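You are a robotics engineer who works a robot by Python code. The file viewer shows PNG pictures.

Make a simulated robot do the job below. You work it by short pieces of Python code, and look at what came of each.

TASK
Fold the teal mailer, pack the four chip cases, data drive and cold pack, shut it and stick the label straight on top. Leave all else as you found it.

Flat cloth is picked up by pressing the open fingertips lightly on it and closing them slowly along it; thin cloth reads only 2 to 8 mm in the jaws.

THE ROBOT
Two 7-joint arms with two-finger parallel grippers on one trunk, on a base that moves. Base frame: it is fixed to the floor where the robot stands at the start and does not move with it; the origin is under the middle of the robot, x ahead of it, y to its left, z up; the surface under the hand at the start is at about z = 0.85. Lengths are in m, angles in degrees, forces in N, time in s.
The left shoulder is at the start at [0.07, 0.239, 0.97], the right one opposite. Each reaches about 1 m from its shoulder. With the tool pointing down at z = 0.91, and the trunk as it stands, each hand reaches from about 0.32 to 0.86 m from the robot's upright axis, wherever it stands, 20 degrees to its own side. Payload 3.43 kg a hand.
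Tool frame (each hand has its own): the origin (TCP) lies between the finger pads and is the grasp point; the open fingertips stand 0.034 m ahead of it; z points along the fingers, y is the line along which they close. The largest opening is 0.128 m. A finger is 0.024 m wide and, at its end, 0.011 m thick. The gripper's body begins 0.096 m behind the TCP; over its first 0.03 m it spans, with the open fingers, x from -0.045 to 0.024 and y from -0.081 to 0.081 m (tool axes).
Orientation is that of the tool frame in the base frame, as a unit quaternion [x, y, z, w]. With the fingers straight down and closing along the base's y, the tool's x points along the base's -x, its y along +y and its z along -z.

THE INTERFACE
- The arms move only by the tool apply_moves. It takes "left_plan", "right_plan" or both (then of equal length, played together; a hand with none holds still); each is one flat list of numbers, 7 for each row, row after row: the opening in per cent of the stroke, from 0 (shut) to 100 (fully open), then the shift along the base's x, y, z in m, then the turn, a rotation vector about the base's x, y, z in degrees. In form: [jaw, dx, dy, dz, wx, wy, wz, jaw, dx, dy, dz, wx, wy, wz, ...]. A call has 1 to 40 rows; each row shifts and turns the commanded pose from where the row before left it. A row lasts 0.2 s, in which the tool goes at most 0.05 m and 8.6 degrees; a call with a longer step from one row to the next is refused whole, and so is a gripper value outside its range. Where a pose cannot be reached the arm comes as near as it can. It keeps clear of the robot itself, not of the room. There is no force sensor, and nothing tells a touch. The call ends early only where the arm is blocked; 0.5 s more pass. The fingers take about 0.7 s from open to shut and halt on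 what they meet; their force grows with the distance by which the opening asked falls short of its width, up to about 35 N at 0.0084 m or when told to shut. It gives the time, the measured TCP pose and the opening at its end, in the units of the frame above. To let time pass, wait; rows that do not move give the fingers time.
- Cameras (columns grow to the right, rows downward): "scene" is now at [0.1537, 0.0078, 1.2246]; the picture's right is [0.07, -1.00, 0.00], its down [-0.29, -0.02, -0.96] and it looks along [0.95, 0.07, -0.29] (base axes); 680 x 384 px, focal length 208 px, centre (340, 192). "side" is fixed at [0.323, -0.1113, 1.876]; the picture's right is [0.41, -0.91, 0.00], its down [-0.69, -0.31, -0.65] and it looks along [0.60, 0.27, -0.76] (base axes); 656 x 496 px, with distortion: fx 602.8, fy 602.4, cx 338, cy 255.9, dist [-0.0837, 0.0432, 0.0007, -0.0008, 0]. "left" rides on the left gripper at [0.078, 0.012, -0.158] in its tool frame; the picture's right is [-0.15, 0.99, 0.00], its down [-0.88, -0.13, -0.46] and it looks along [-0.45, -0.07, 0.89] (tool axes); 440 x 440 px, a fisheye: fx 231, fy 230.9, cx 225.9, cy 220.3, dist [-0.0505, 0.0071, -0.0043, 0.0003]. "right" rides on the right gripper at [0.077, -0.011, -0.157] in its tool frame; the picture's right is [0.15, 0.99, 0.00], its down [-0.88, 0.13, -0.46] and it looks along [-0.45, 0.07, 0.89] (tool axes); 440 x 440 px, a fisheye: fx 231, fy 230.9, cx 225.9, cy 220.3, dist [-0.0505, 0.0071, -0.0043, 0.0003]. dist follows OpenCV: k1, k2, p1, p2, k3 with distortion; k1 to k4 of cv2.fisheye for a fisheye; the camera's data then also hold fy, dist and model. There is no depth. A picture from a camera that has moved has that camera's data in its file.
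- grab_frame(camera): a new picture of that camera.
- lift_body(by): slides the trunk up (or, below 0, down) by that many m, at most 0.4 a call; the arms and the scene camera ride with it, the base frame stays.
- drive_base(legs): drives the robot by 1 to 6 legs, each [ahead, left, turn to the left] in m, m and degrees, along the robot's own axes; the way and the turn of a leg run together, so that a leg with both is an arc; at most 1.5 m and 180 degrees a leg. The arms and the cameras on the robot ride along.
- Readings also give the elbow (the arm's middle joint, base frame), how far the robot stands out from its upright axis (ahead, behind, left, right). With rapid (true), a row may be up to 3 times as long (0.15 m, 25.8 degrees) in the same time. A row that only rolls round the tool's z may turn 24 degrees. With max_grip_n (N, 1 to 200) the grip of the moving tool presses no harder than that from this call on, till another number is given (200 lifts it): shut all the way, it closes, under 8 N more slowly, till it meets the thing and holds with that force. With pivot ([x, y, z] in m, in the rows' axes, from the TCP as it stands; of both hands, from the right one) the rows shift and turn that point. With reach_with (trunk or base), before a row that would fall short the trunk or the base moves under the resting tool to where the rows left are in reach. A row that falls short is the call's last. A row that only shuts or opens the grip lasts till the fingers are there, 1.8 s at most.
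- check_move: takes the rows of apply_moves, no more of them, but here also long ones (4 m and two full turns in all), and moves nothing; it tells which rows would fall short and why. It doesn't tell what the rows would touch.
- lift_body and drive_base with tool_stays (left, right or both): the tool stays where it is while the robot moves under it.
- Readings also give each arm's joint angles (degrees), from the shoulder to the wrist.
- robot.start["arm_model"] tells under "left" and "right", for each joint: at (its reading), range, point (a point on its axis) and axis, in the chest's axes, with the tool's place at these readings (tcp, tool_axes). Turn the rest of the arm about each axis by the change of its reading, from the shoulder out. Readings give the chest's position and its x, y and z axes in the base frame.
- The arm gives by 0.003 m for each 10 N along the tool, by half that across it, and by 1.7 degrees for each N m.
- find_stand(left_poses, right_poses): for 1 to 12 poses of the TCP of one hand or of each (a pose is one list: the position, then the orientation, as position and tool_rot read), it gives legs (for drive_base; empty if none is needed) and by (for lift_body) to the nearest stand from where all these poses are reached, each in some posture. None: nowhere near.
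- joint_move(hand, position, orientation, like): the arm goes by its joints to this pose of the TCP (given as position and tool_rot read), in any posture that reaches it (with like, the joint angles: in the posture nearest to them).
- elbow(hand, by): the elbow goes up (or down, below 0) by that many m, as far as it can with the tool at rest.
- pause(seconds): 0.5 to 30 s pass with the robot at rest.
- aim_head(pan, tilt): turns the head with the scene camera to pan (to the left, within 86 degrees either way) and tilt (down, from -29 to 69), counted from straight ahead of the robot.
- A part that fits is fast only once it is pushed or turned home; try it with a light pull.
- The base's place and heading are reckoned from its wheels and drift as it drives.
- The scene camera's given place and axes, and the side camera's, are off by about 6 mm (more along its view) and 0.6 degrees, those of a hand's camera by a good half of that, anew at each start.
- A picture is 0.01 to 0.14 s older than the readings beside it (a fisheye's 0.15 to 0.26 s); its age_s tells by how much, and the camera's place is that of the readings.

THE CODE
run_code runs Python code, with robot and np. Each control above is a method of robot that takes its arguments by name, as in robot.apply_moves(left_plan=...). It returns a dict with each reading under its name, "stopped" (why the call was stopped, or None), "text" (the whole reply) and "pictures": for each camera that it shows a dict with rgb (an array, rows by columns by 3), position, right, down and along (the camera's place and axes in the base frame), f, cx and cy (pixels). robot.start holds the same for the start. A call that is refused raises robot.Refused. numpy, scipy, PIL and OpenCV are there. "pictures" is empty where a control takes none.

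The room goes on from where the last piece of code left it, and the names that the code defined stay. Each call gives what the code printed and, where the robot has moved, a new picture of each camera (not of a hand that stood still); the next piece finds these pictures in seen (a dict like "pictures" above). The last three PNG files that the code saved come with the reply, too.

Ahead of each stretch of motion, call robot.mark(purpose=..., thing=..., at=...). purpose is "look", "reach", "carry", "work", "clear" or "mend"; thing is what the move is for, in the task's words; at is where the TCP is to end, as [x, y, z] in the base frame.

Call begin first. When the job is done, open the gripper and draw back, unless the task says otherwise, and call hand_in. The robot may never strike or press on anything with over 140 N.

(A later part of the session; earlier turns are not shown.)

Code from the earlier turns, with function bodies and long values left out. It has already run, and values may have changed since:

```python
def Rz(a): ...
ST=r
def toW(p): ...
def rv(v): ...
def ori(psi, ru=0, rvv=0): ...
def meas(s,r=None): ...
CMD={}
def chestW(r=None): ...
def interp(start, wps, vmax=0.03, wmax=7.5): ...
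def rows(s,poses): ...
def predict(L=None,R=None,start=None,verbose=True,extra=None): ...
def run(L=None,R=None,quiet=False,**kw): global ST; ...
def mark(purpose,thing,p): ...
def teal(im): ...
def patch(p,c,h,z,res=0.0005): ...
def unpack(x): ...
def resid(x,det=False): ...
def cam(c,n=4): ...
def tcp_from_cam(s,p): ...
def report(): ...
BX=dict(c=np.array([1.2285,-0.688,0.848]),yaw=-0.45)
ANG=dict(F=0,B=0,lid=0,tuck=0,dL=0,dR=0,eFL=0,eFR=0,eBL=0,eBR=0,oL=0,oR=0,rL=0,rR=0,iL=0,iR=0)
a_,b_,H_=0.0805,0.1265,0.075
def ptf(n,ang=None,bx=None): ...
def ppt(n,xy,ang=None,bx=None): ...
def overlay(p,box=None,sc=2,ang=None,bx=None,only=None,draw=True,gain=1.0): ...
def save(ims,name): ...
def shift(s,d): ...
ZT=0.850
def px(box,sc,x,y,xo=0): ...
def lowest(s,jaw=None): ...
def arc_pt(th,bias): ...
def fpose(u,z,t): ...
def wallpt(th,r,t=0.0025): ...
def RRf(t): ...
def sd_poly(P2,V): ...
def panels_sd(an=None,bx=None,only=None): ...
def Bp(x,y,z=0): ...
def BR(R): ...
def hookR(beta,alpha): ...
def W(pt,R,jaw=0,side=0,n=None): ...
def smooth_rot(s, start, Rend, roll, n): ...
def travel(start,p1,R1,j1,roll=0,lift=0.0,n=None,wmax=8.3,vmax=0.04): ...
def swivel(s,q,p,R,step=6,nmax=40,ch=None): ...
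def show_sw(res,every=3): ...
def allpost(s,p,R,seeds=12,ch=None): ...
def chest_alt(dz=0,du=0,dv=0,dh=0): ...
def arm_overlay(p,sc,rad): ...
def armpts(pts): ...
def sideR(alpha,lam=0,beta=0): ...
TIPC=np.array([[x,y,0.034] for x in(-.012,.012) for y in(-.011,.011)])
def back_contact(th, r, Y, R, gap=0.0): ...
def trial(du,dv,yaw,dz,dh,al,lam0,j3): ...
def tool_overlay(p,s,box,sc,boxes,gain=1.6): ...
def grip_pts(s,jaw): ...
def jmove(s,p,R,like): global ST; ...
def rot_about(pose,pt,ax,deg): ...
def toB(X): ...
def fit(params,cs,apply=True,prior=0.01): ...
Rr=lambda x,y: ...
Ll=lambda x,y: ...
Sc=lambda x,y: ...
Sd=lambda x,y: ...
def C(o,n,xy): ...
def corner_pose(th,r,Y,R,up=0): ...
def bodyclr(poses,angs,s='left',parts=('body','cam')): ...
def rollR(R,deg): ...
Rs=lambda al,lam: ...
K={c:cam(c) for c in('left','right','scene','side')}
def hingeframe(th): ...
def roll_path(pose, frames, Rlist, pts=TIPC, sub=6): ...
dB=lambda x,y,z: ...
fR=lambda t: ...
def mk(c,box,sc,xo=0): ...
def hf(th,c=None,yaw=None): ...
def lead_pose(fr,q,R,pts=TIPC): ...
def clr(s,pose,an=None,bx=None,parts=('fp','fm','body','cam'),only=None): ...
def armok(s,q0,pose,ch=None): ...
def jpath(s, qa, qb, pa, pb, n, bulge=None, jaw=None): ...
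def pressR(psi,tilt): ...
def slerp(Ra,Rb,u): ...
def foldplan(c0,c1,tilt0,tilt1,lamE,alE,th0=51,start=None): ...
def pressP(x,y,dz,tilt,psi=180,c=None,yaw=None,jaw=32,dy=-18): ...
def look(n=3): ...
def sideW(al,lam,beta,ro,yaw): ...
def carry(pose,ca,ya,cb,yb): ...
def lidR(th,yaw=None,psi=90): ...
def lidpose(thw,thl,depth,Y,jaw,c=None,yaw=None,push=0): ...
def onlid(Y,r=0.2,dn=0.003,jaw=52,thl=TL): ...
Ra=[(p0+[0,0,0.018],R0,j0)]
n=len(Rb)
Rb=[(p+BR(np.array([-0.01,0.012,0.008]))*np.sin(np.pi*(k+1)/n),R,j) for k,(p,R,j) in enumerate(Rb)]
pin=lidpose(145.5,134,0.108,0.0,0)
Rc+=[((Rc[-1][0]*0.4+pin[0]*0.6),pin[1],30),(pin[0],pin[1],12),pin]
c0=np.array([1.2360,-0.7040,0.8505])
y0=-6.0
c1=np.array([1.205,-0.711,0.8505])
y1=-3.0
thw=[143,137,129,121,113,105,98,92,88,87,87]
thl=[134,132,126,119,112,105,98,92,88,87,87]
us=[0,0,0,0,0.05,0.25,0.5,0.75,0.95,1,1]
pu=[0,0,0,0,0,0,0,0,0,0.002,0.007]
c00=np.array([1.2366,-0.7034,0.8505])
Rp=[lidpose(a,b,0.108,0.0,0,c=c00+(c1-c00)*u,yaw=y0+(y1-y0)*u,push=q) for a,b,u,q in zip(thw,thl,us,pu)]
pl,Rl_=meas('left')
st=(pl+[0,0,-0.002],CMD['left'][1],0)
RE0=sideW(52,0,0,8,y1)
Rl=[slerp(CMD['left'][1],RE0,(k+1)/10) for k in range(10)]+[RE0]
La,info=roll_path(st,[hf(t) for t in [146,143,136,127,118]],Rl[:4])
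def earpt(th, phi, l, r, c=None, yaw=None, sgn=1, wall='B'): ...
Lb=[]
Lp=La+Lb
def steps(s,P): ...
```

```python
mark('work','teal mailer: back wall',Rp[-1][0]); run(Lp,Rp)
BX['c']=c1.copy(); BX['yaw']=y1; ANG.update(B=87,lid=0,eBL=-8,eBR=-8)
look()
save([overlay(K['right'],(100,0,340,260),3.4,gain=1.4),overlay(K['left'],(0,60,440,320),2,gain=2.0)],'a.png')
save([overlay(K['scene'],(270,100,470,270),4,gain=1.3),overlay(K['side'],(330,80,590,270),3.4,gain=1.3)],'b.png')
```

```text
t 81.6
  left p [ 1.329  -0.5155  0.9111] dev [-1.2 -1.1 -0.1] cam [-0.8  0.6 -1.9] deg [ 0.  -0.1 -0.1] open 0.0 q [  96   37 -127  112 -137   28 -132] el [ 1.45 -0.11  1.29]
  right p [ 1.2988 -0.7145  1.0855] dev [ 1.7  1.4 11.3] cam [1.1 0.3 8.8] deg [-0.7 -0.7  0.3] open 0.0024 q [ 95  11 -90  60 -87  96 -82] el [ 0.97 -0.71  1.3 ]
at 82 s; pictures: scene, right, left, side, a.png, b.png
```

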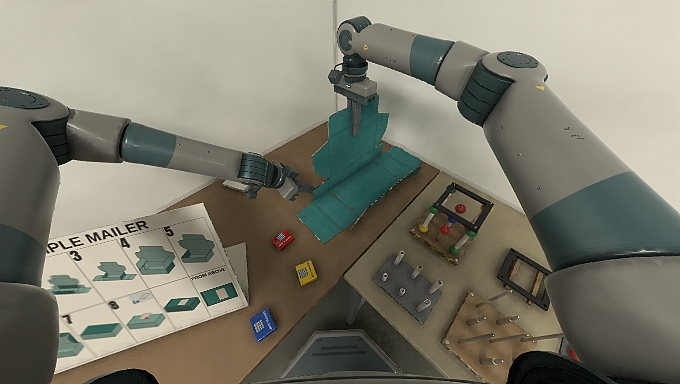

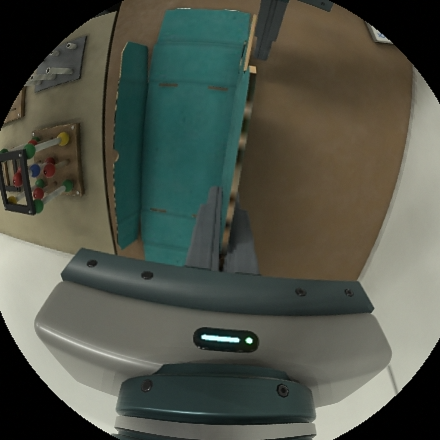

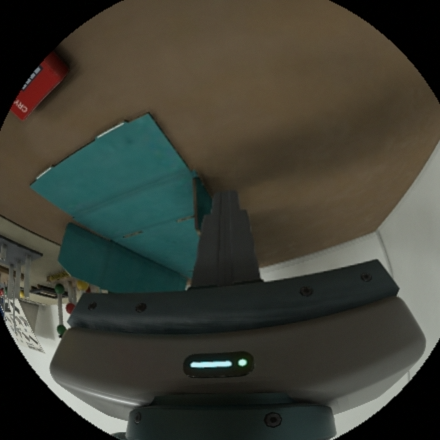

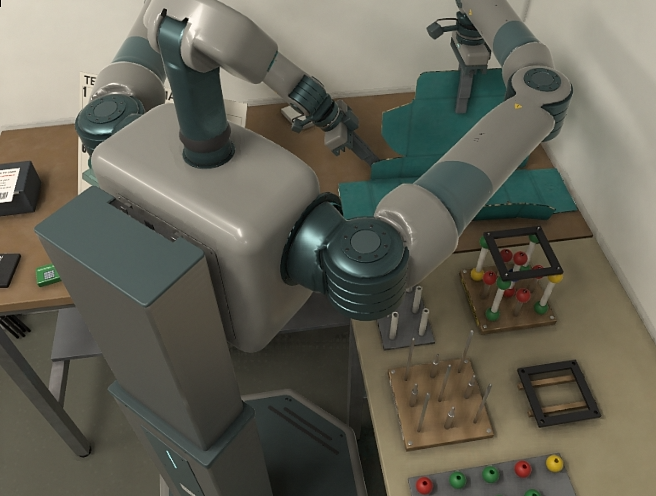

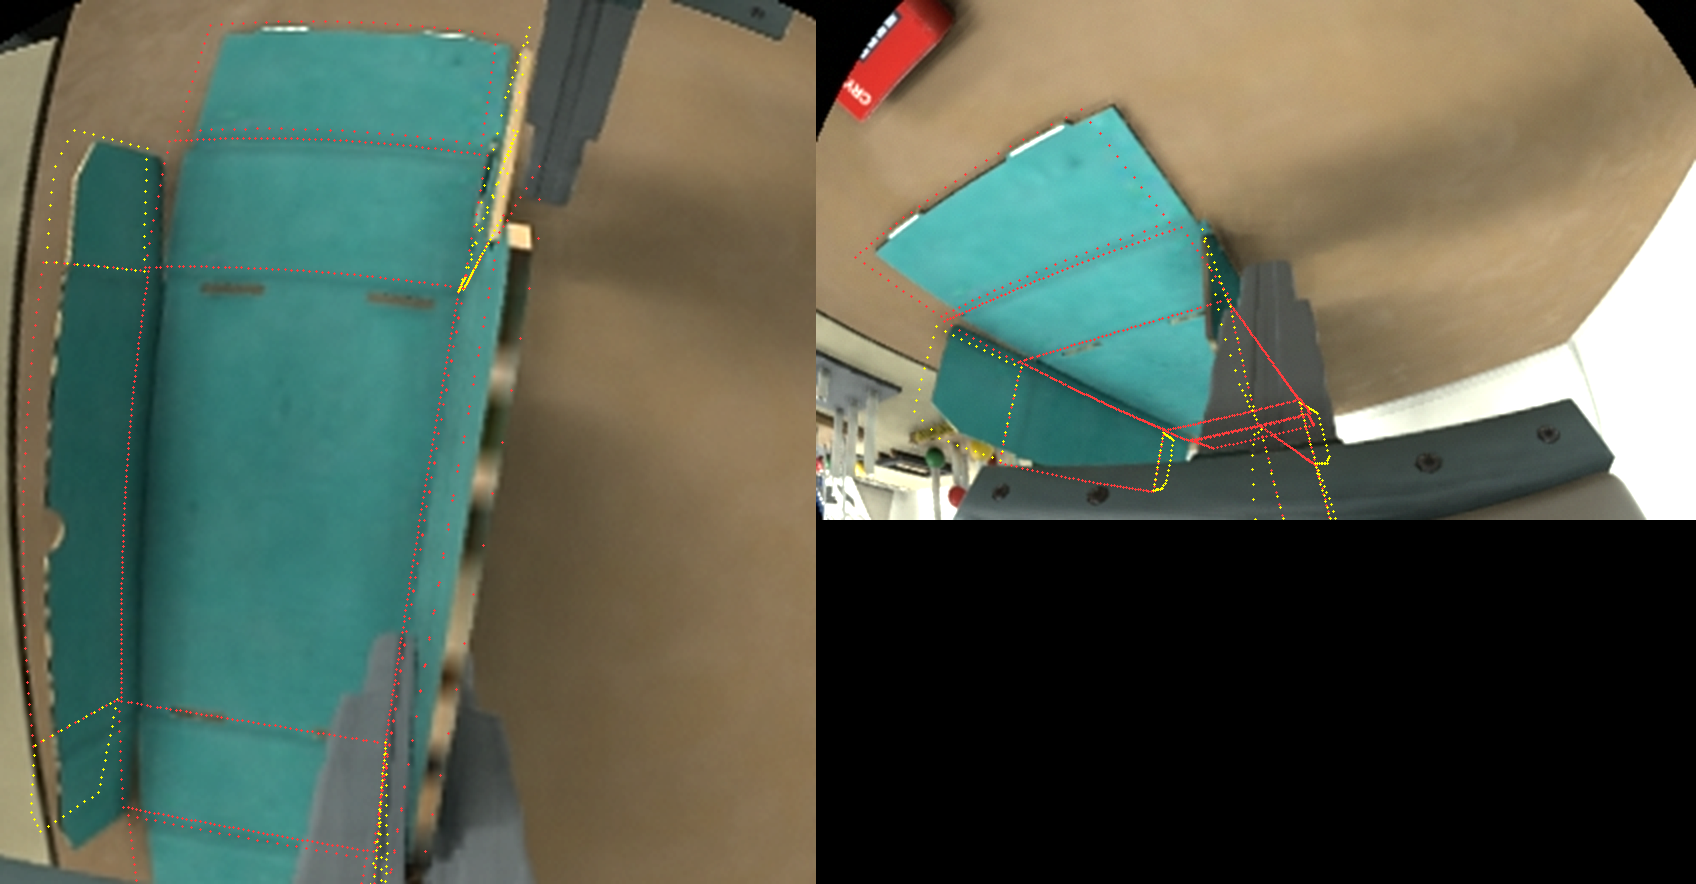

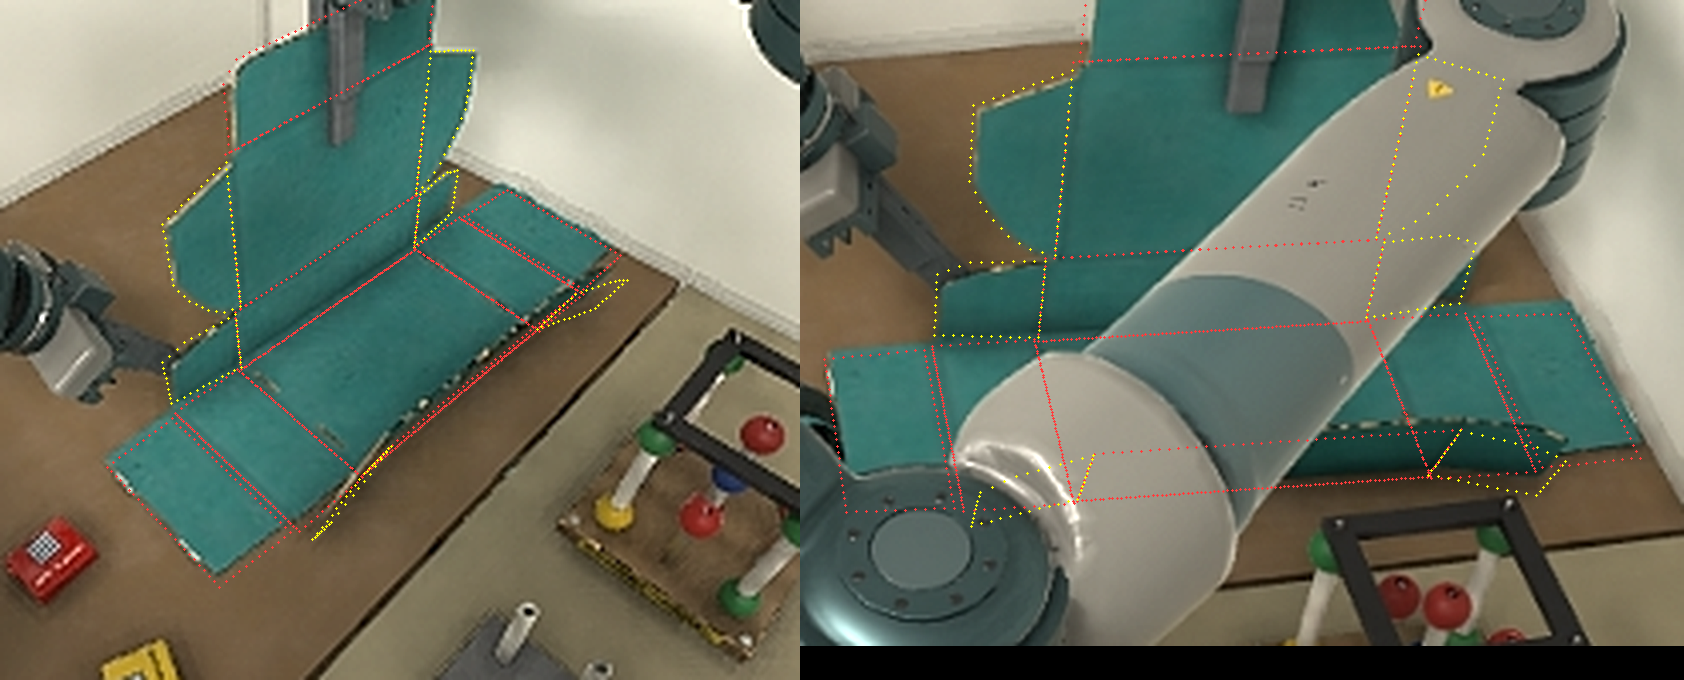

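```python
r_=mk('right',(100,0),3.4); l_=mk('left',(0,60),2,816); s_=mk('scene',(270,100),4); d_=mk('side',(330,80),3.4,800)
cs=[C(r_(223,35),'iL',(-.076,.282)),C(r_(510,47),'iL',(.076,.282)),C(r_(233,289),'base',(-.043,.122)),C(r_(400,301),'base',(.043,.122)),C(r_(197,714),'base',(-.043,-.122)),C(r_(184,154),'oL',(-.0825,.2025)),C(r_(94,142),'eFL',(-.14,.2005)),C(r_(70,264),'F',(-.1555,.124)),C(r_(162,160),'eFL',(-.084,.2005)),C(r_(76,847),'eFR',(-.14,-.2005)),
C(l_(1114,105),'iL',(.076,.282)),C(l_(877,251),'iL',(-.076,.282)),C(l_(1080,349),'base',(-.043,.122)),C(l_(1188,318),'base',(.043,.122)),C(l_(1203,222),'eBL',(.084,.2005)),C(l_(1208,338),'eBL',(.14,.2005)),C(l_(955,326),'eFL',(-.084,.2005)),C(l_(932,398),'eFL',(-.14,.2005)),
C(s_(105,458),'iL',(.076,.282)),C(s_(217,574),'iL',(-.076,.282)),C(s_(497,184),'iR',(.076,-.282)),C(s_(477,53),'dR',(.287,-.182)),C(s_(168,230),'dL',(.287,.182)),C(s_(165,366),'eBL',(.14,.2005)),C(s_(456,172),'eBR',(.14,-.2005)),
C(d_(828,353),'iL',(.076,.282)),C(d_(1566,300),'iR',(.076,-.282)),C(d_(1640,446),'iR',(-.076,-.282)),C(d_(978,111),'dL',(.287,.182)),C(d_(942,278),'eBL',(.14,.2005))]
fit(['x','y','z','yaw','B','lid','eBL','eBR','dL','dR','F','eFL','eFR'],cs); BX['c'][2]=0.8505
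pr,Rr_=meas('right'); print('right tip in B',toB(pr+Rr_[:,2]*0.034), 'axis',(Rz(-np.radians(BX['yaw']))@Rr_[:,2]).round(3))
```

```text
x 1216.7±0.6, y -717.8±0.4, z 846.4±0.5, yaw -2.3±0.1, B 94.2±1.2, lid -6.5±25.5, eBL -0.7±0.8, eBR -5.8±3.2, dL -0.0±51.6, dR 3.8±53.8, F 73.4±1.2, eFL -11.3±0.9, eFR -10.8±1.9 
 res [ 0.5  0.2  0.6  0.   0.4 -0.4  0.4 -0.5  1.4 -0.1  0.6 -0.3 -0.1 -0.2
 -0.3  3.2  0.2  0.  -0.5  0.9 -1.8 -1.  -1.7 -0.3 -0.3 -1.5  1.4 -2.8
  0.3  3.5  0.8  1.1 -1.  -2.  -0.1  4.4  0.5  0.4  0.6  0.4  0.3  0.1
  0.1 -0.2  0.3 -1.   1.8  0.3  0.4 -0.7  0.7  0.4  0.3  1.  -0.1 -0.1
  0.9  0.   0.6  1.8]
right tip in B [0.0806 0.0063 0.201 ] axis [-0.04  -0.011 -0.999]
at 82 s; pictures: none, as the robot has not moved
```

```python
BX['c'][2]=0.8485; fit(['x','y','yaw','B','eBL','F','eFL','eFR'],cs); BX['c'][2]=0.8505; ANG.update(lid=-6,dL=0,dR=0)
def leanR(psi,lx,ly,yaw=None):
    # tool with camera heading psi (box frame); hand leans by lx toward +X and ly toward +Y (degrees)
    return Rz(np.radians(BX['yaw'] if yaw is None else yaw))@rv([-ly,lx,0])@ori(psi)
def face_pose(fr,r,l,R,off=0.0,pts=TIPC,jaw=0):
    o,A=fr; cen=pts.mean(0); p=o+A@[r,l,0]-R@cen; ex=((pts@R.T+p-o)@A[:,2]).max(); return (p-A[:,2]*(ex+0.0012+off),R,jaw)
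def keyR(keys,x):
    for (a,Ra),(b,Rb) in zip(keys,keys[1:]):
        if x<=b: return slerp(Ra,Rb,max(0,(x-a)/(b-a)))
    return keys[-1][1]
keys=[(0,CMD['left'][1]),(90,leanR(92,-12,25)),(168,leanR(100,-27,13))]
phis=[0,14,32,52,72,92,110,126,140,150]
Lp=[face_pose(earpt(87,f,0,0),0.04,0.053,keyR(keys,f)) for f in phis]
Rp=[(CMD['right'][0]+BR(np.array([0.009,0,0.002]))*u,CMD['right'][1],0) for u in (0.6,1)]
L2=[face_pose(earpt(87,f,0,0),0.04,0.053,keyR(keys,f)) for f in (160,169)]
for f,lp in zip(phis+[160,169],Lp+L2): print(f,{k_:round(float(v),3) for k_,v in clr('left',lp,dict(B=87,lid=0,eBL=f),only=['B','eBL','dL','lid','F','eFL']).items()})
s1=predict(Lp+L2,Rp); print(steps('left',Lp))
```

```text
x 1217.1±0.6, y -717.2±0.4, yaw -2.4±0.1, B 94.8±0.5, eBL -0.5±0.6, F 73.6±1.2, eFL -11.3±1.0, eFR -10.6±2.0 
 res [ 0.6 -0.4  1.1 -0.6  0.4 -0.8  0.6 -0.9  1.2  0.1  0.6 -0.9 -0.2 -0.9
 -0.4  2.6  0.1 -0.6 -0.7  1.3 -1.5 -0.3 -2.4  0.8 -0.2 -0.4  1.8 -1.7
  0.6  4.8  0.5  3.2 -1.3 -0.8 -0.3  5.9  0.2  0.   0.2  0.1  0.3 -0.2
  0.5 -0.4  0.4 -1.2  1.6  0.   0.4 -1.   0.5 -0.4  0.3  0.4 -0.2 -0.7
  0.8 -0.3  0.4  1.2]
0 {'B': 0.043, 'eBL': -0.001, 'dL': 0.043, 'lid': 0.058, 'F': 0.175, 'eFL': 0.173}
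14 {'B': 0.044, 'eBL': -0.0, 'dL': 0.041, 'lid': 0.058, 'F': 0.165, 'eFL': 0.161}
32 {'B': 0.042, 'eBL': -0.0, 'dL': 0.035, 'lid': 0.056, 'F': 0.15, 'eFL': 0.143}
52 {'B': 0.04, 'eBL': -0.0, 'dL': 0.032, 'lid': 0.053, 'F': 0.131, 'eFL': 0.123}
72 {'B': 0.04, 'eBL': -0.0, 'dL': 0.015, 'lid': 0.051, 'F': 0.115, 'eFL': 0.104}
92 {'B': 0.042, 'eBL': -0.0, 'dL': 0.019, 'lid': 0.049, 'F': 0.096, 'eFL': 0.087}
110 {'B': 0.043, 'eBL': -0.0, 'dL': 0.029, 'lid': 0.045, 'F': 0.081, 'eFL': 0.075}
126 {'B': 0.04, 'eBL': -0.0, 'dL': 0.033, 'lid': 0.038, 'F': 0.07, 'eFL': 0.067}
140 {'B': 0.034, 'eBL': -0.0, 'dL': 0.034, 'lid': 0.034, 'F': 0.061, 'eFL': 0.062}
150 {'B': 0.027, 'eBL': -0.0, 'dL': 0.033, 'lid': 0.032, 'F': 0.058, 'eFL': 0.059}
160 {'B': 0.019, 'eBL': -0.0, 'dL': 0.03, 'lid': 0.029, 'F': 0.058, 'eFL': 0.059}
169 {'B': 0.011, 'eBL': -0.0, 'dL': 0.026, 'lid': 0.023, 'F': 0.059, 'eFL': 0.062}
rows 12 close: {'larm:sign': (0.051, 1)}
  left q [  97.    1. -122.   91. -115.   68. -118.] elbow [ 1.321 -0.34   1.3  ] ikerr 0.0
  right q [ 94.   9. -90.  54. -87.  96. -85.] elbow [ 0.981 -0.696  1.295] ikerr 0.0001
(np.float64(0.024), np.float64(4.3))
at 82 s; pictures: none, as the robot has not moved
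```

```python
def dev(s):
    p,R=meas(s); p2,_=tcp_from_cam(s,toW(robot.grab_frame(camera=s)['pictures'][s])); return (p+p2)/2-CMD[s][0]
mark('work','teal mailer: back-left ear',L2[-1][0]); run(Lp,Rp)
ANG.update(B=87,lid=0,eBL=150); look()
save([overlay(K['right'],(100,0,340,200),3.4,gain=1.4),overlay(K['left'],(0,60,440,320),2,gain=2.0)],'a.png')
```

```text
t 84.7
  left p [ 1.2477 -0.6228  0.9205] dev [-3.1  1.  -1.9] cam [-2.1  1.5 -1.5] deg [-0.2  0.3  0.1] open 0.0 q [  97    4 -121   98 -118   67 -115] el [ 1.33 -0.32  1.3 ]
  right p [ 1.3076 -0.7158  1.0862] dev [ 1.5  0.4 10. ] cam [0.  0.6 7.7] deg [-0.6 -0.3  0.4] open 0.0024 q [ 95   9 -90  56 -87  96 -84] el [ 0.98 -0.7   1.3 ]
at 85 s; pictures: scene, right, left, side, a.png
```

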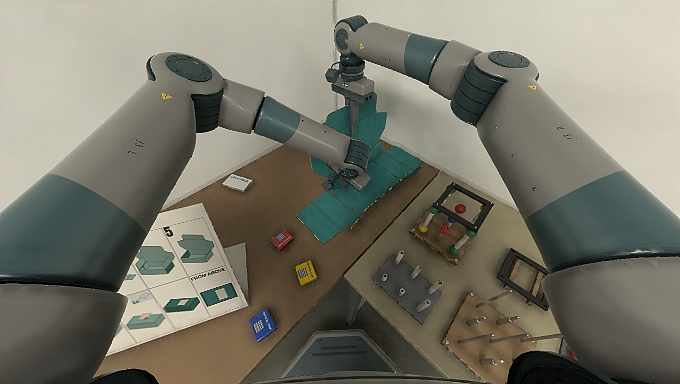

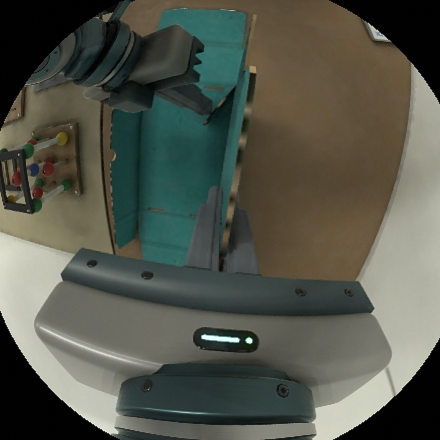

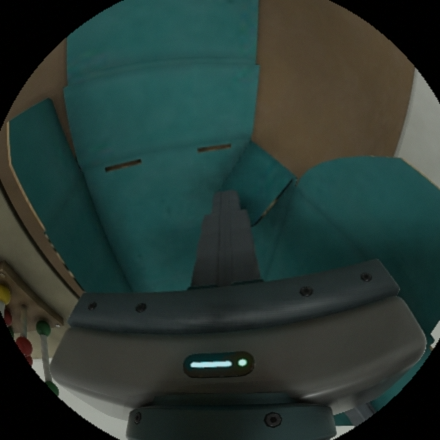

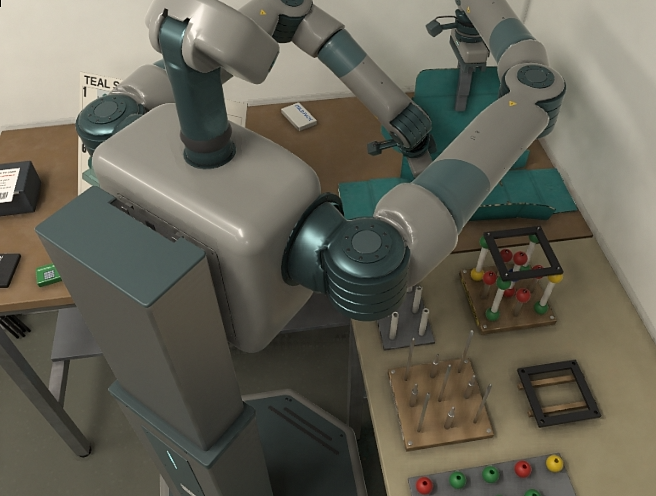

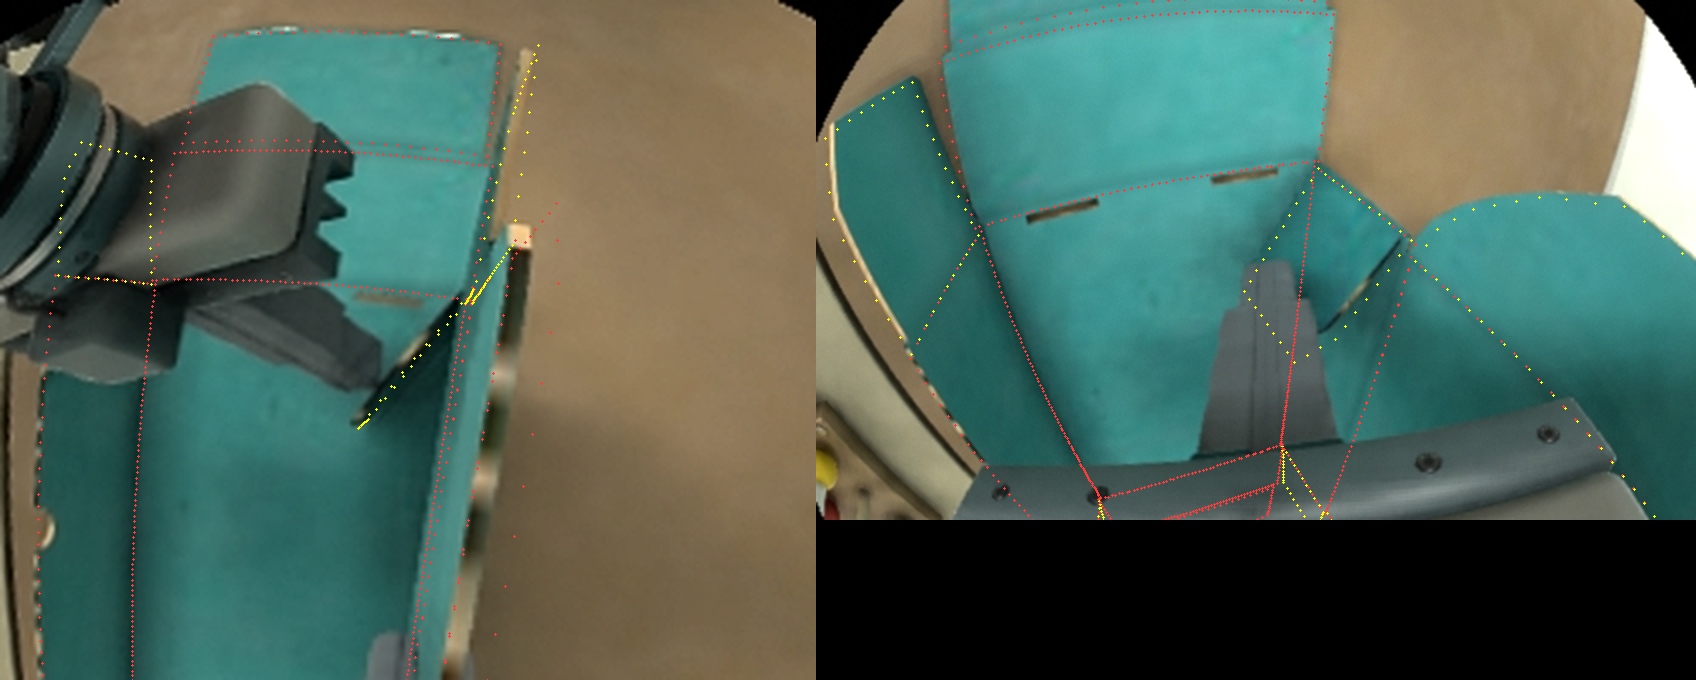

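```python
for f in (159,170):
    run([face_pose(earpt(87,f,0,0),0.04,0.053,keyR(keys,f))],None,quiet=True); d=dev('left'); print(f,(d*1000).round(1),(dev('right')*1000).round(1))
    if d[0]<-0.0055: break
ANG.update(eBL=f); look()
save([overlay(K['right'],(100,0,340,200),3.4,gain=1.4),overlay(K['left'],(0,60,440,320),2,gain=2.0)],'a.png')
```

```text
159 [-1.5  0.8 -1.2] [0.9 0.6 8.9]
170 [-0.6  1.1 -0.8] [0.9 0.5 8.9]
at 87 s; pictures: scene, left, side, a.png
```

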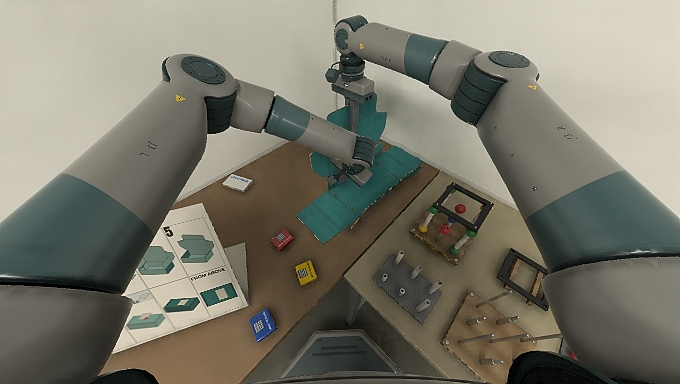

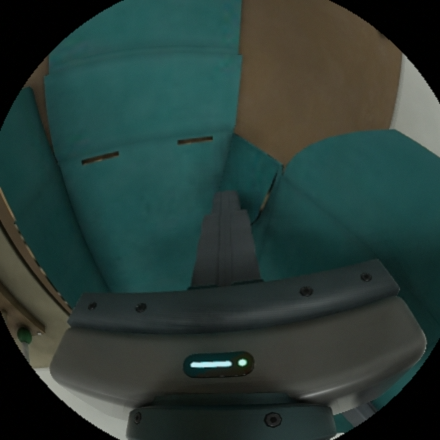

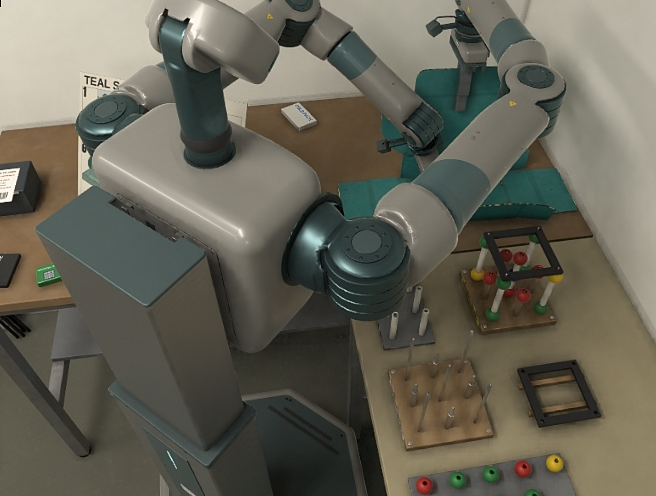

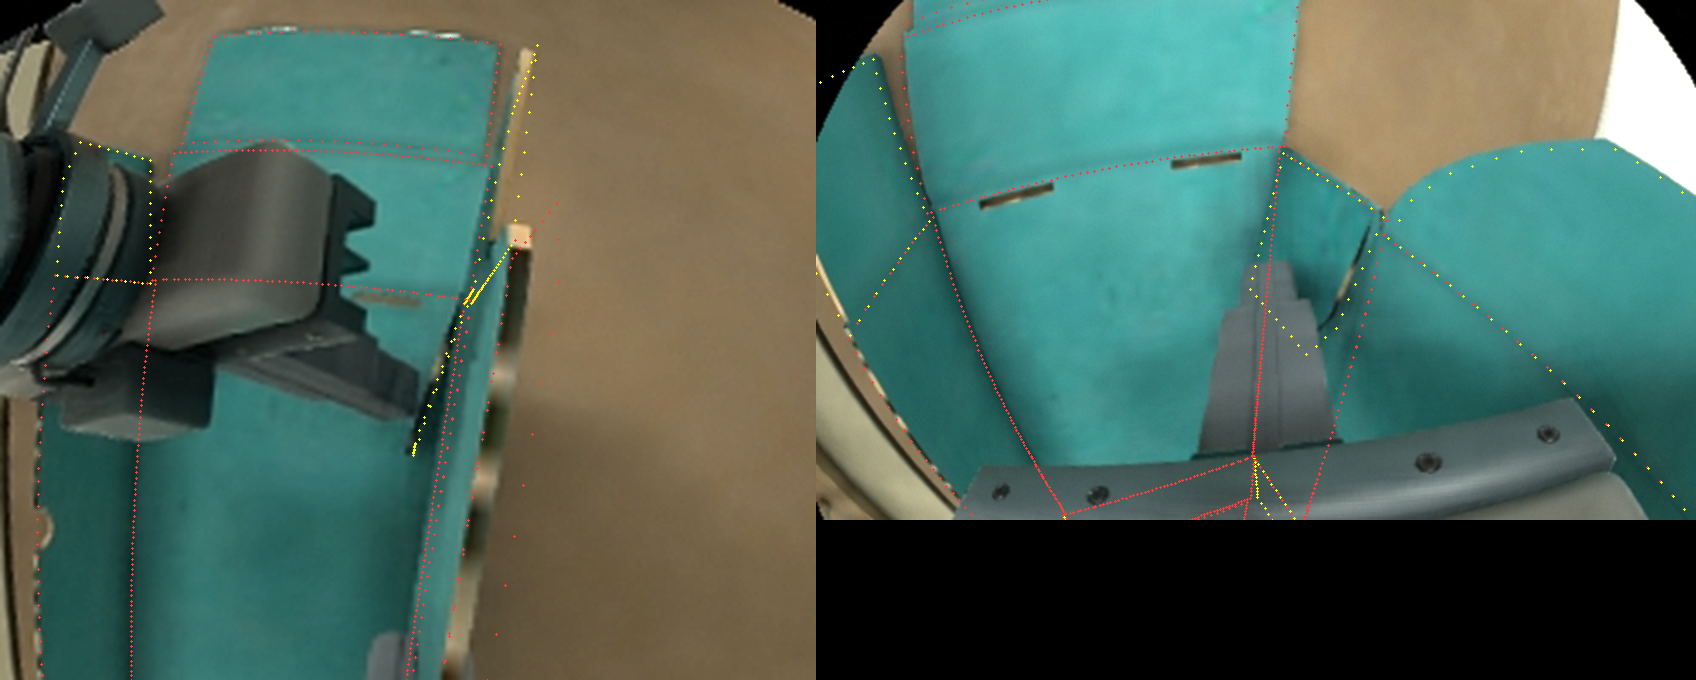

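```python
def fingerpts(jaw,side): 
    o=0.128*jaw/200; return np.array([[x,side*y,0.034] for x in(-.012,.012) for y in(o,o+.011)])
RF=leanR(90,-11,6)
Lr=[face_pose(earpt(87,f,0,0),0.04,0.053,slerp(keyR(keys,f),RF,w)) for f,w in ((150,0),(125,0.1),(98,0.25),(72,0.45))]
JF=66; PA=fingerpts(JF,1)
st=face_pose(earpt(74,-11,0,0,wall='F'),0.043,0.056,RF,off=0.012,pts=PA,jaw=JF)
Lr+=[W(Bp(0.012,0.195,0.045),slerp(Lr[-1][1],RF,0.5)),W(Bp(-0.028,0.222,0.045),RF),W(Bp(-0.072,0.232,0.042),RF),W(Bp(-0.116,0.228,0.038),RF,8),W(Bp(-0.152,0.212,0.032),RF,35)]
Lr+=[((Lr[-1][0]*0.35+st[0]*0.65),RF,JF),st]
for lp in Lr[3:]: print(toB(lp[0]+lp[1][:,2]*0.034).round(3),{k_:round(float(v),3) for k_,v in clr('left',lp,dict(B=87,lid=0,eBL=77),only=['eBL','dL','F','eFL','oL']).items()},round(min((v@lp[1].T+lp[0])[:,2].min() for v in grip_pts('left',lp[2]).values())-ZT,3))
s1=predict(Lr,None); print(steps('left',Lr))
```

```text
[0.037 0.155 0.042] {'eBL': 0.005, 'dL': 0.007, 'F': 0.108, 'eFL': 0.103, 'oL': 0.035} 0.037
[0.012 0.195 0.045] {'eBL': 0.04, 'dL': 0.038, 'F': 0.107, 'eFL': 0.099, 'oL': 0.039} 0.041
[-0.028  0.222  0.045] {'eBL': 0.072, 'dL': 0.08, 'F': 0.099, 'eFL': 0.066, 'oL': 0.043} 0.042
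[-0.072  0.232  0.042] {'eBL': 0.104, 'dL': 0.124, 'F': 0.095, 'eFL': 0.031, 'oL': 0.043} 0.039
[-0.116  0.228  0.038] {'eBL': 0.13, 'dL': 0.166, 'F': 0.091, 'eFL': 0.016, 'oL': 0.046} 0.034
[-0.152  0.212  0.032] {'eBL': 0.139, 'dL': 0.198, 'F': 0.079, 'eFL': 0.009, 'oL': 0.052} 0.025
[-0.163  0.188  0.027] {'eBL': 0.122, 'dL': 0.2, 'F': 0.054, 'eFL': 0.001, 'oL': 0.044} 0.016
[-0.169  0.175  0.024] {'eBL': 0.125, 'dL': 0.204, 'F': 0.045, 'eFL': 0.009, 'oL': 0.046} 0.013
rows 11 close: {'l:pegs': (0.004, 10)}
  left q [  96.   -7. -117.  111. -105.   71. -107.] elbow [ 1.276 -0.378  1.296] ikerr 0.0
(np.float64(0.047), np.float64(6.3))
at 87 s; pictures: none, as the robot has not moved
```

```python
Lr=Lr[:7]+[W(Bp(-0.112,0.226,0.040),RF),W(Bp(-0.135,0.208,0.038),RF)]
st=face_pose(earpt(74,-11,0,0,wall='F'),0.04,0.056,RF,off=0.012,pts=fingerpts(0,1),jaw=0); Lr+=[st]
for lp in Lr[6:]: print(toB(lp[0]+lp[1][:,2]*0.034).round(3),{k_:round(float(v),3) for k_,v in clr('left',lp,dict(B=87,lid=0,eBL=77),only=['eFL']).items()})
s1=predict(Lr,None); print(steps('left',Lr))
mark('reach','teal mailer: front-left ear',st[0]); run(Lr,None)
ANG.update(eBL=77); look()
save([overlay(K['right'],(100,0,340,200),3.4,gain=1.4),overlay(K['left'],(0,60,440,320),2,gain=2.0)],'a.png')
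```

```text
[-0.072  0.232  0.042] {'eFL': 0.031}
[-0.112  0.226  0.04 ] {'eFL': 0.014}
[-0.135  0.208  0.038] {'eFL': 0.013}
[-0.127  0.175  0.029] {'eFL': 0.008}
rows 10 close: {}
  left q [  97.   -2. -118.  111. -104.   69. -112.] elbow [ 1.303 -0.355  1.305] ikerr 0.0
(np.float64(0.047), np.float64(6.3))
t 89.1
  left p [ 1.0918 -0.5313  0.9132] dev [0.2 1.9 0.6] cam [ 0.2  2.5 -0.4] deg [ 0.2 -0.1 -0.1] open 0.0 q [  97   -2 -117  112 -105   70 -112] el [ 1.3  -0.35  1.3 ]
  right p [ 1.308  -0.7158  1.0862] dev [ 1.9  0.4 10. ] cam [0.4 0.6 7.7] deg [-0.6 -0.4  0.4] open 0.0024 q [ 94   9 -90  56 -87  96 -84] el [ 0.98 -0.69  1.3 ]
at 89 s; pictures: scene, left, side, a.png
```

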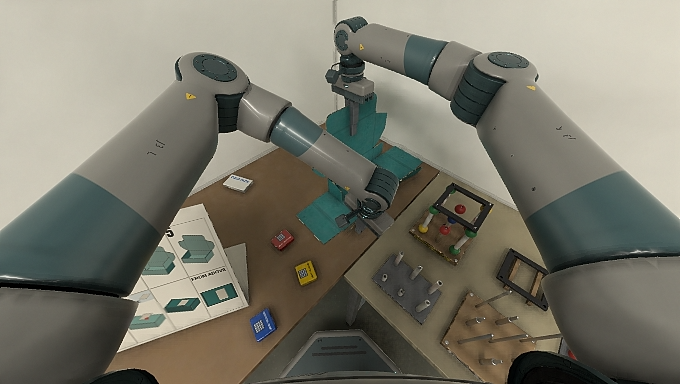

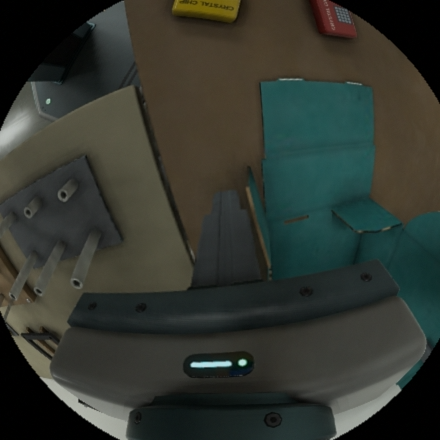

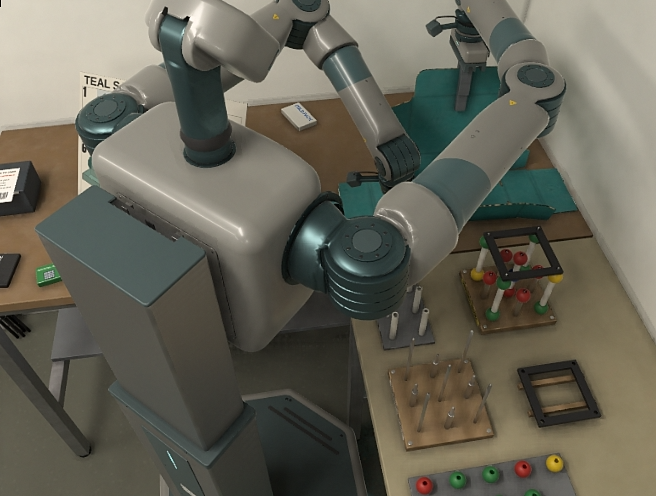

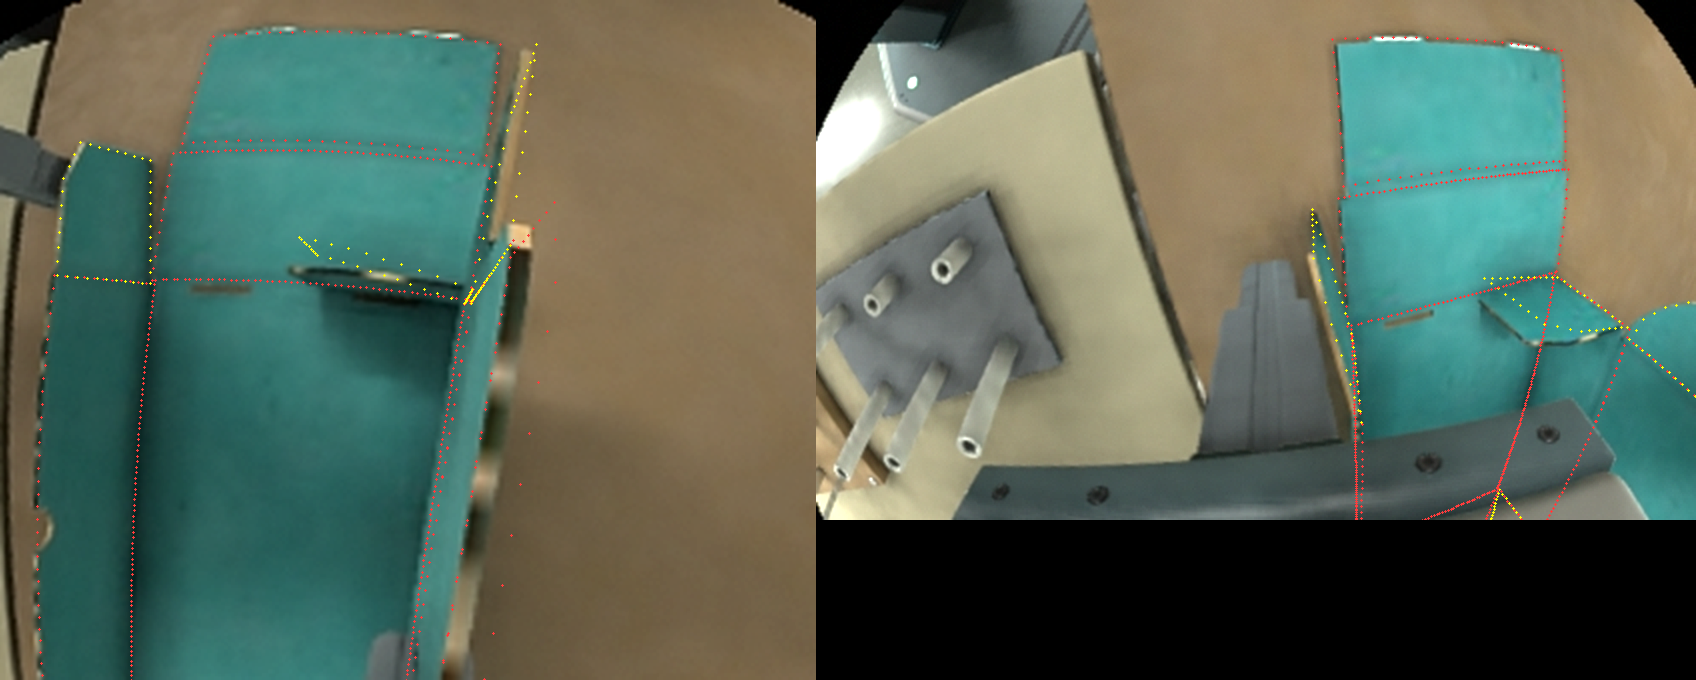

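```python
ANG.update(eBL=88)
def frontear(phi,thw,sgn=1,R=None,side=1,Bn=-0.034,l=0.054,r=0.038):
    # finger A on the ear's outer face, the other finger kept Bn in front of the wall
    fr=earpt(thw,phi,0,0,wall='F',sgn=sgn); p=face_pose(fr,r,l,R,pts=fingerpts(0,side))[0]
    o,A=earpt(thw,0,0,0,wall='F',sgn=sgn); nA=(p+R[:,2]*0.034-o)@A[:,2]; op=max(0,nA-Bn)
    return (p-R[:,1]*side*op/2,R,op/0.128*100)
RF2=leanR(90,-11,2)
Ls=[frontear(f,t,R=slerp(RF,RF2,min(1,max(0,f/90)))) for f,t in ((2,77),(22,80),(44,81),(66,80),(88,78),(108,78),(126,77))]
o,A=earpt(79,0,0,0,wall='F'); endp=W(o+A@[0.036,-0.054,0.0063],RF2,12)
Ls+=[(Ls[-1][0]*0.45+endp[0]*0.55,RF2,45),(endp[0],RF2,25),endp]
for lp in Ls: print(round(lp[2]),[toB(lp[0]+lp[1]@[0,g*(lp[2]*0.00064+0.0055),0.034]).round(3) for g in(1,-1)])
s1=predict(Ls,None); print(steps('left',Ls))
mark('work','teal mailer: front-left ear',endp[0]); run(Ls,None)
ANG.update(eFL=168,F=79); look()
save([overlay(K['right'],(80,0,320,200),3.4,gain=1.4),overlay(K['left'],(0,60,440,320),2,gain=2.0)],'a.png')
```

```text
18 [array([-0.094,  0.178,  0.036]), array([-0.128,  0.178,  0.029])]
30 [array([-0.077,  0.178,  0.039]), array([-0.126,  0.178,  0.03 ])]
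44 [array([-0.059,  0.172,  0.042]), array([-0.125,  0.172,  0.029])]
56 [array([-0.044,  0.159,  0.045]), array([-0.126,  0.159,  0.029])]
64 [array([-0.036,  0.139,  0.048]), array([-0.127,  0.139,  0.031])]
66 [array([-0.034,  0.121,  0.049]), array([-0.127,  0.121,  0.031])]
63 [array([-0.038,  0.104,  0.049]), array([-0.128,  0.103,  0.031])]
45 [array([-0.048,  0.085,  0.045]), array([-0.116,  0.085,  0.032])]
25 [array([-0.06 ,  0.07 ,  0.041]), array([-0.102,  0.07 ,  0.032])]
12 [array([-0.068,  0.07 ,  0.039]), array([-0.094,  0.07 ,  0.034])]
rows 10 close: {'l:model': (0.059, 8)}
  left q [  94.   -8. -115.   84.  -92.   71. -137.] elbow [ 1.27  -0.382  1.289] ikerr 0.0
(np.float64(0.021), np.float64(1.0))
t 92.0
  left p [ 1.1328 -0.6423  0.9207] dev [0.3 0.  0.3] cam [-0.6  1.3 -0.6] deg [0.2 0.  0.1] open 0.0153 q [  95   -8 -115   84  -92   71 -136] el [ 1.27 -0.38  1.29]
  right p [ 1.3075 -0.7159  1.0863] dev [ 1.5  0.4 10.1] cam [ 0.5 -0.9  7.7] deg [-0.6 -0.4  0.3] open 0.0024 q [ 94  10 -90  57 -87  96 -84] el [ 0.97 -0.7   1.3 ]
at 92 s; pictures: scene, left, side, a.png
```

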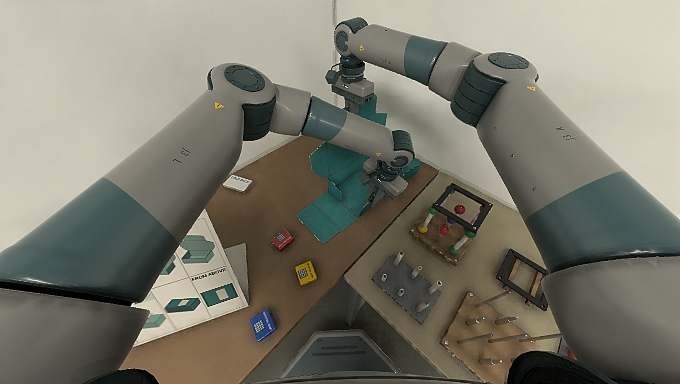

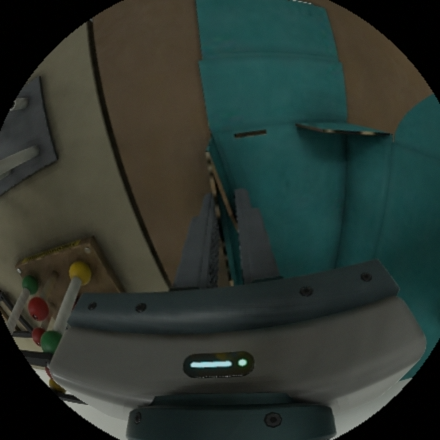

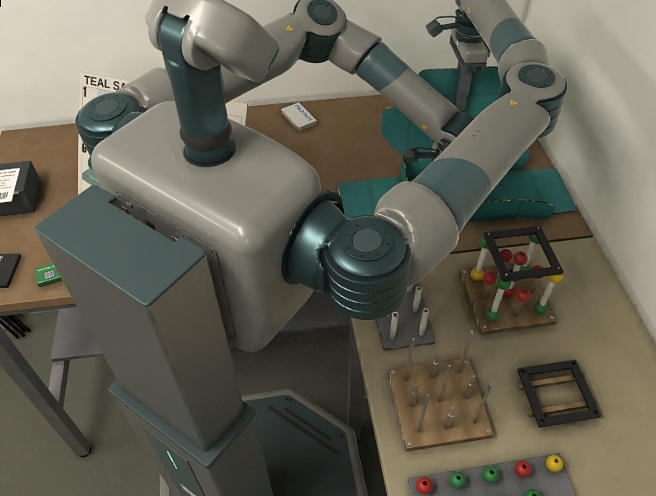

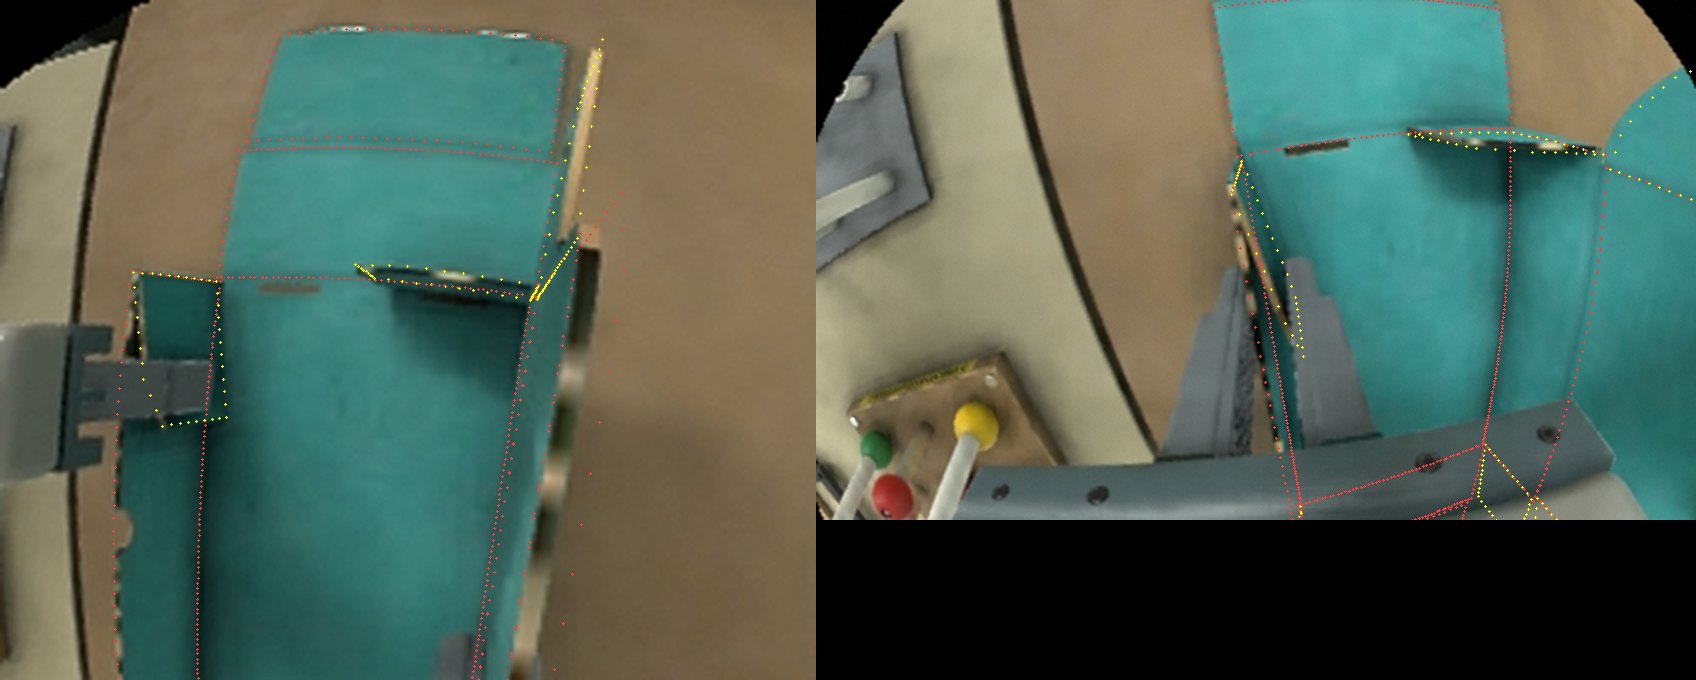

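```python
q0=np.array(ST['left_joint angles'])
rel=[frontear(f,77,R=RF2) for f in (126,104,84)]
rel=[(CMD['left'][0]*0.6+rel[0][0]*0.4,RF2,40)]+rel
for ly in (25,32,38):
  for lx in (0,-8,-15):
    R=leanR(180,lx,ly); pre=W(Bp(-0.01,0.305,0.018),R)
    P=rel+travel(rel[-1],*pre)
    import io,contextlib
    b=io.StringIO()
    with contextlib.redirect_stdout(b): predict(P,None)
    print(ly,lx,b.getvalue().replace('\n',' '))
```

```text
25 0 rows 16 close: {'l:sign': (0.054, 15), 'larm:sign': (-0.012, 15)}   left q [  80.   43. -109.  134. -134.   61.  -36.] elbow [ 1.448 -0.06   1.203] ikerr 0.0 
25 -8 rows 16 close: {'l:sign': (0.058, 15), 'larm:sign': (-0.004, 15)}   left q [  80.   39. -112.  137. -143.   71.  -29.] elbow [ 1.443 -0.093  1.198] ikerr 0.0 
25 -15 rows 16 close: {'larm:sign': (-0.004, 15)}   left q [  80.   34. -115.  139. -149.   80.  -23.] elbow [ 1.436 -0.128  1.194] ikerr 0.0 
32 0 rows 16 close: {'l:sign': (0.037, 15), 'larm:sign': (-0.018, 15)}   left q [  75.   47. -107.  136. -144.   57.  -35.] elbow [ 1.444 -0.025  1.18 ] ikerr 0.0 
32 -8 rows 16 close: {'l:sign': (0.044, 15), 'larm:sign': (-0.017, 15)}   left q [  75.   43. -110.  139. -153.   68.  -28.] elbow [ 1.442 -0.057  1.174] ikerr 0.0 
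32 -15 rows 16 close: {'l:sign': (0.052, 15), 'larm:sign': (-0.02, 15)}   left q [  75.   38. -114.  141. -160.   79.  -23.] elbow [ 1.437 -0.092  1.168] ikerr 0.0 
38 0 rows 17 close: {'l:sign': (0.021, 16), 'larm:sign': (-0.023, 16)}   left q [  70.   51. -106.  137. -153.   54.  -34.] elbow [1.438 0.005 1.162] ikerr 0.0 
38 -8 rows 17 close: {'l:sign': (0.034, 16), 'larm:sign': (-0.027, 16)}   left q [  70.   46. -109.  140. -163.   65.  -28.] elbow [ 1.438 -0.026  1.154] ikerr 0.0 
38 -15 rows 17 close: {'l:sign': (0.04, 16), 'larm:sign': (-0.044, 16), 'lbody:table': (0.038, 16)}   left q [  23.   38.  -55.  142. -164.   86.  -68.] elbow [1.304 0.037 0.953] ikerr 0.004
at 92 s; pictures: none, as the robot has not moved
```

```python
for ly,lx in ((32,0),(32,-10),(38,-5)):
    pre=W(Bp(-0.01,0.305,0.018),leanR(180,lx,ly))
    for dz in (0,0.1):
        ch=chestW(); ch=(ch[0]+[0,0,dz],)+tuple(ch[1:])
        print(ly,lx,dz,[(np.round(q).astype(int).tolist(),e.round(2).tolist(),round(float(c),3)) for q,e,k,c in allpost('left',pre[0],pre[1],6,ch) if q[4]<0][:4:3])
```

```text
32 0 0 [([102, 32, -144, 136, -164, 43, 1], [1.44, -0.13, 1.32], 0.003), ([89, 42, -126, 136, -151, 50, -21], [1.45, -0.07, 1.25], -0.007)]
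32 0 0.1 [([77, 40, -127, 126, -164, 46, -18], [1.44, -0.08, 1.27], -0.001), ([67, 44, -114, 126, -158, 49, -31], [1.43, -0.04, 1.23], -0.004)]
32 -10 0 [([1, -22, 2, 140, -2, -112, 32], [0.94, -0.18, 0.88], 0.058), ([90, 35, -130, 140, -160, 65, -11], [1.44, -0.12, 1.25], 0.006)]
32 -10 0.1 [([37, 43, -80, 129, -163, 71, -53], [1.36, 0.02, 1.11], -0.016), ([43, 43, -88, 129, -164, 70, -47], [1.38, 0.01, 1.13], -0.024)]
38 -5 0 [([81, 45, -121, 139, -164, 58, -19], [1.45, -0.04, 1.2], -0.011), ([78, 46, -117, 139, -163, 59, -23], [1.45, -0.03, 1.19], -0.014)]
38 -5 0.1 [([85, 29, -147, 128, -8, -53, -168], [1.43, -0.15, 1.31], 0.008), ([85, 30, -146, 128, -7, -53, -169], [1.43, -0.15, 1.31], 0.007)]
at 92 s; pictures: none, as the robot has not moved
```

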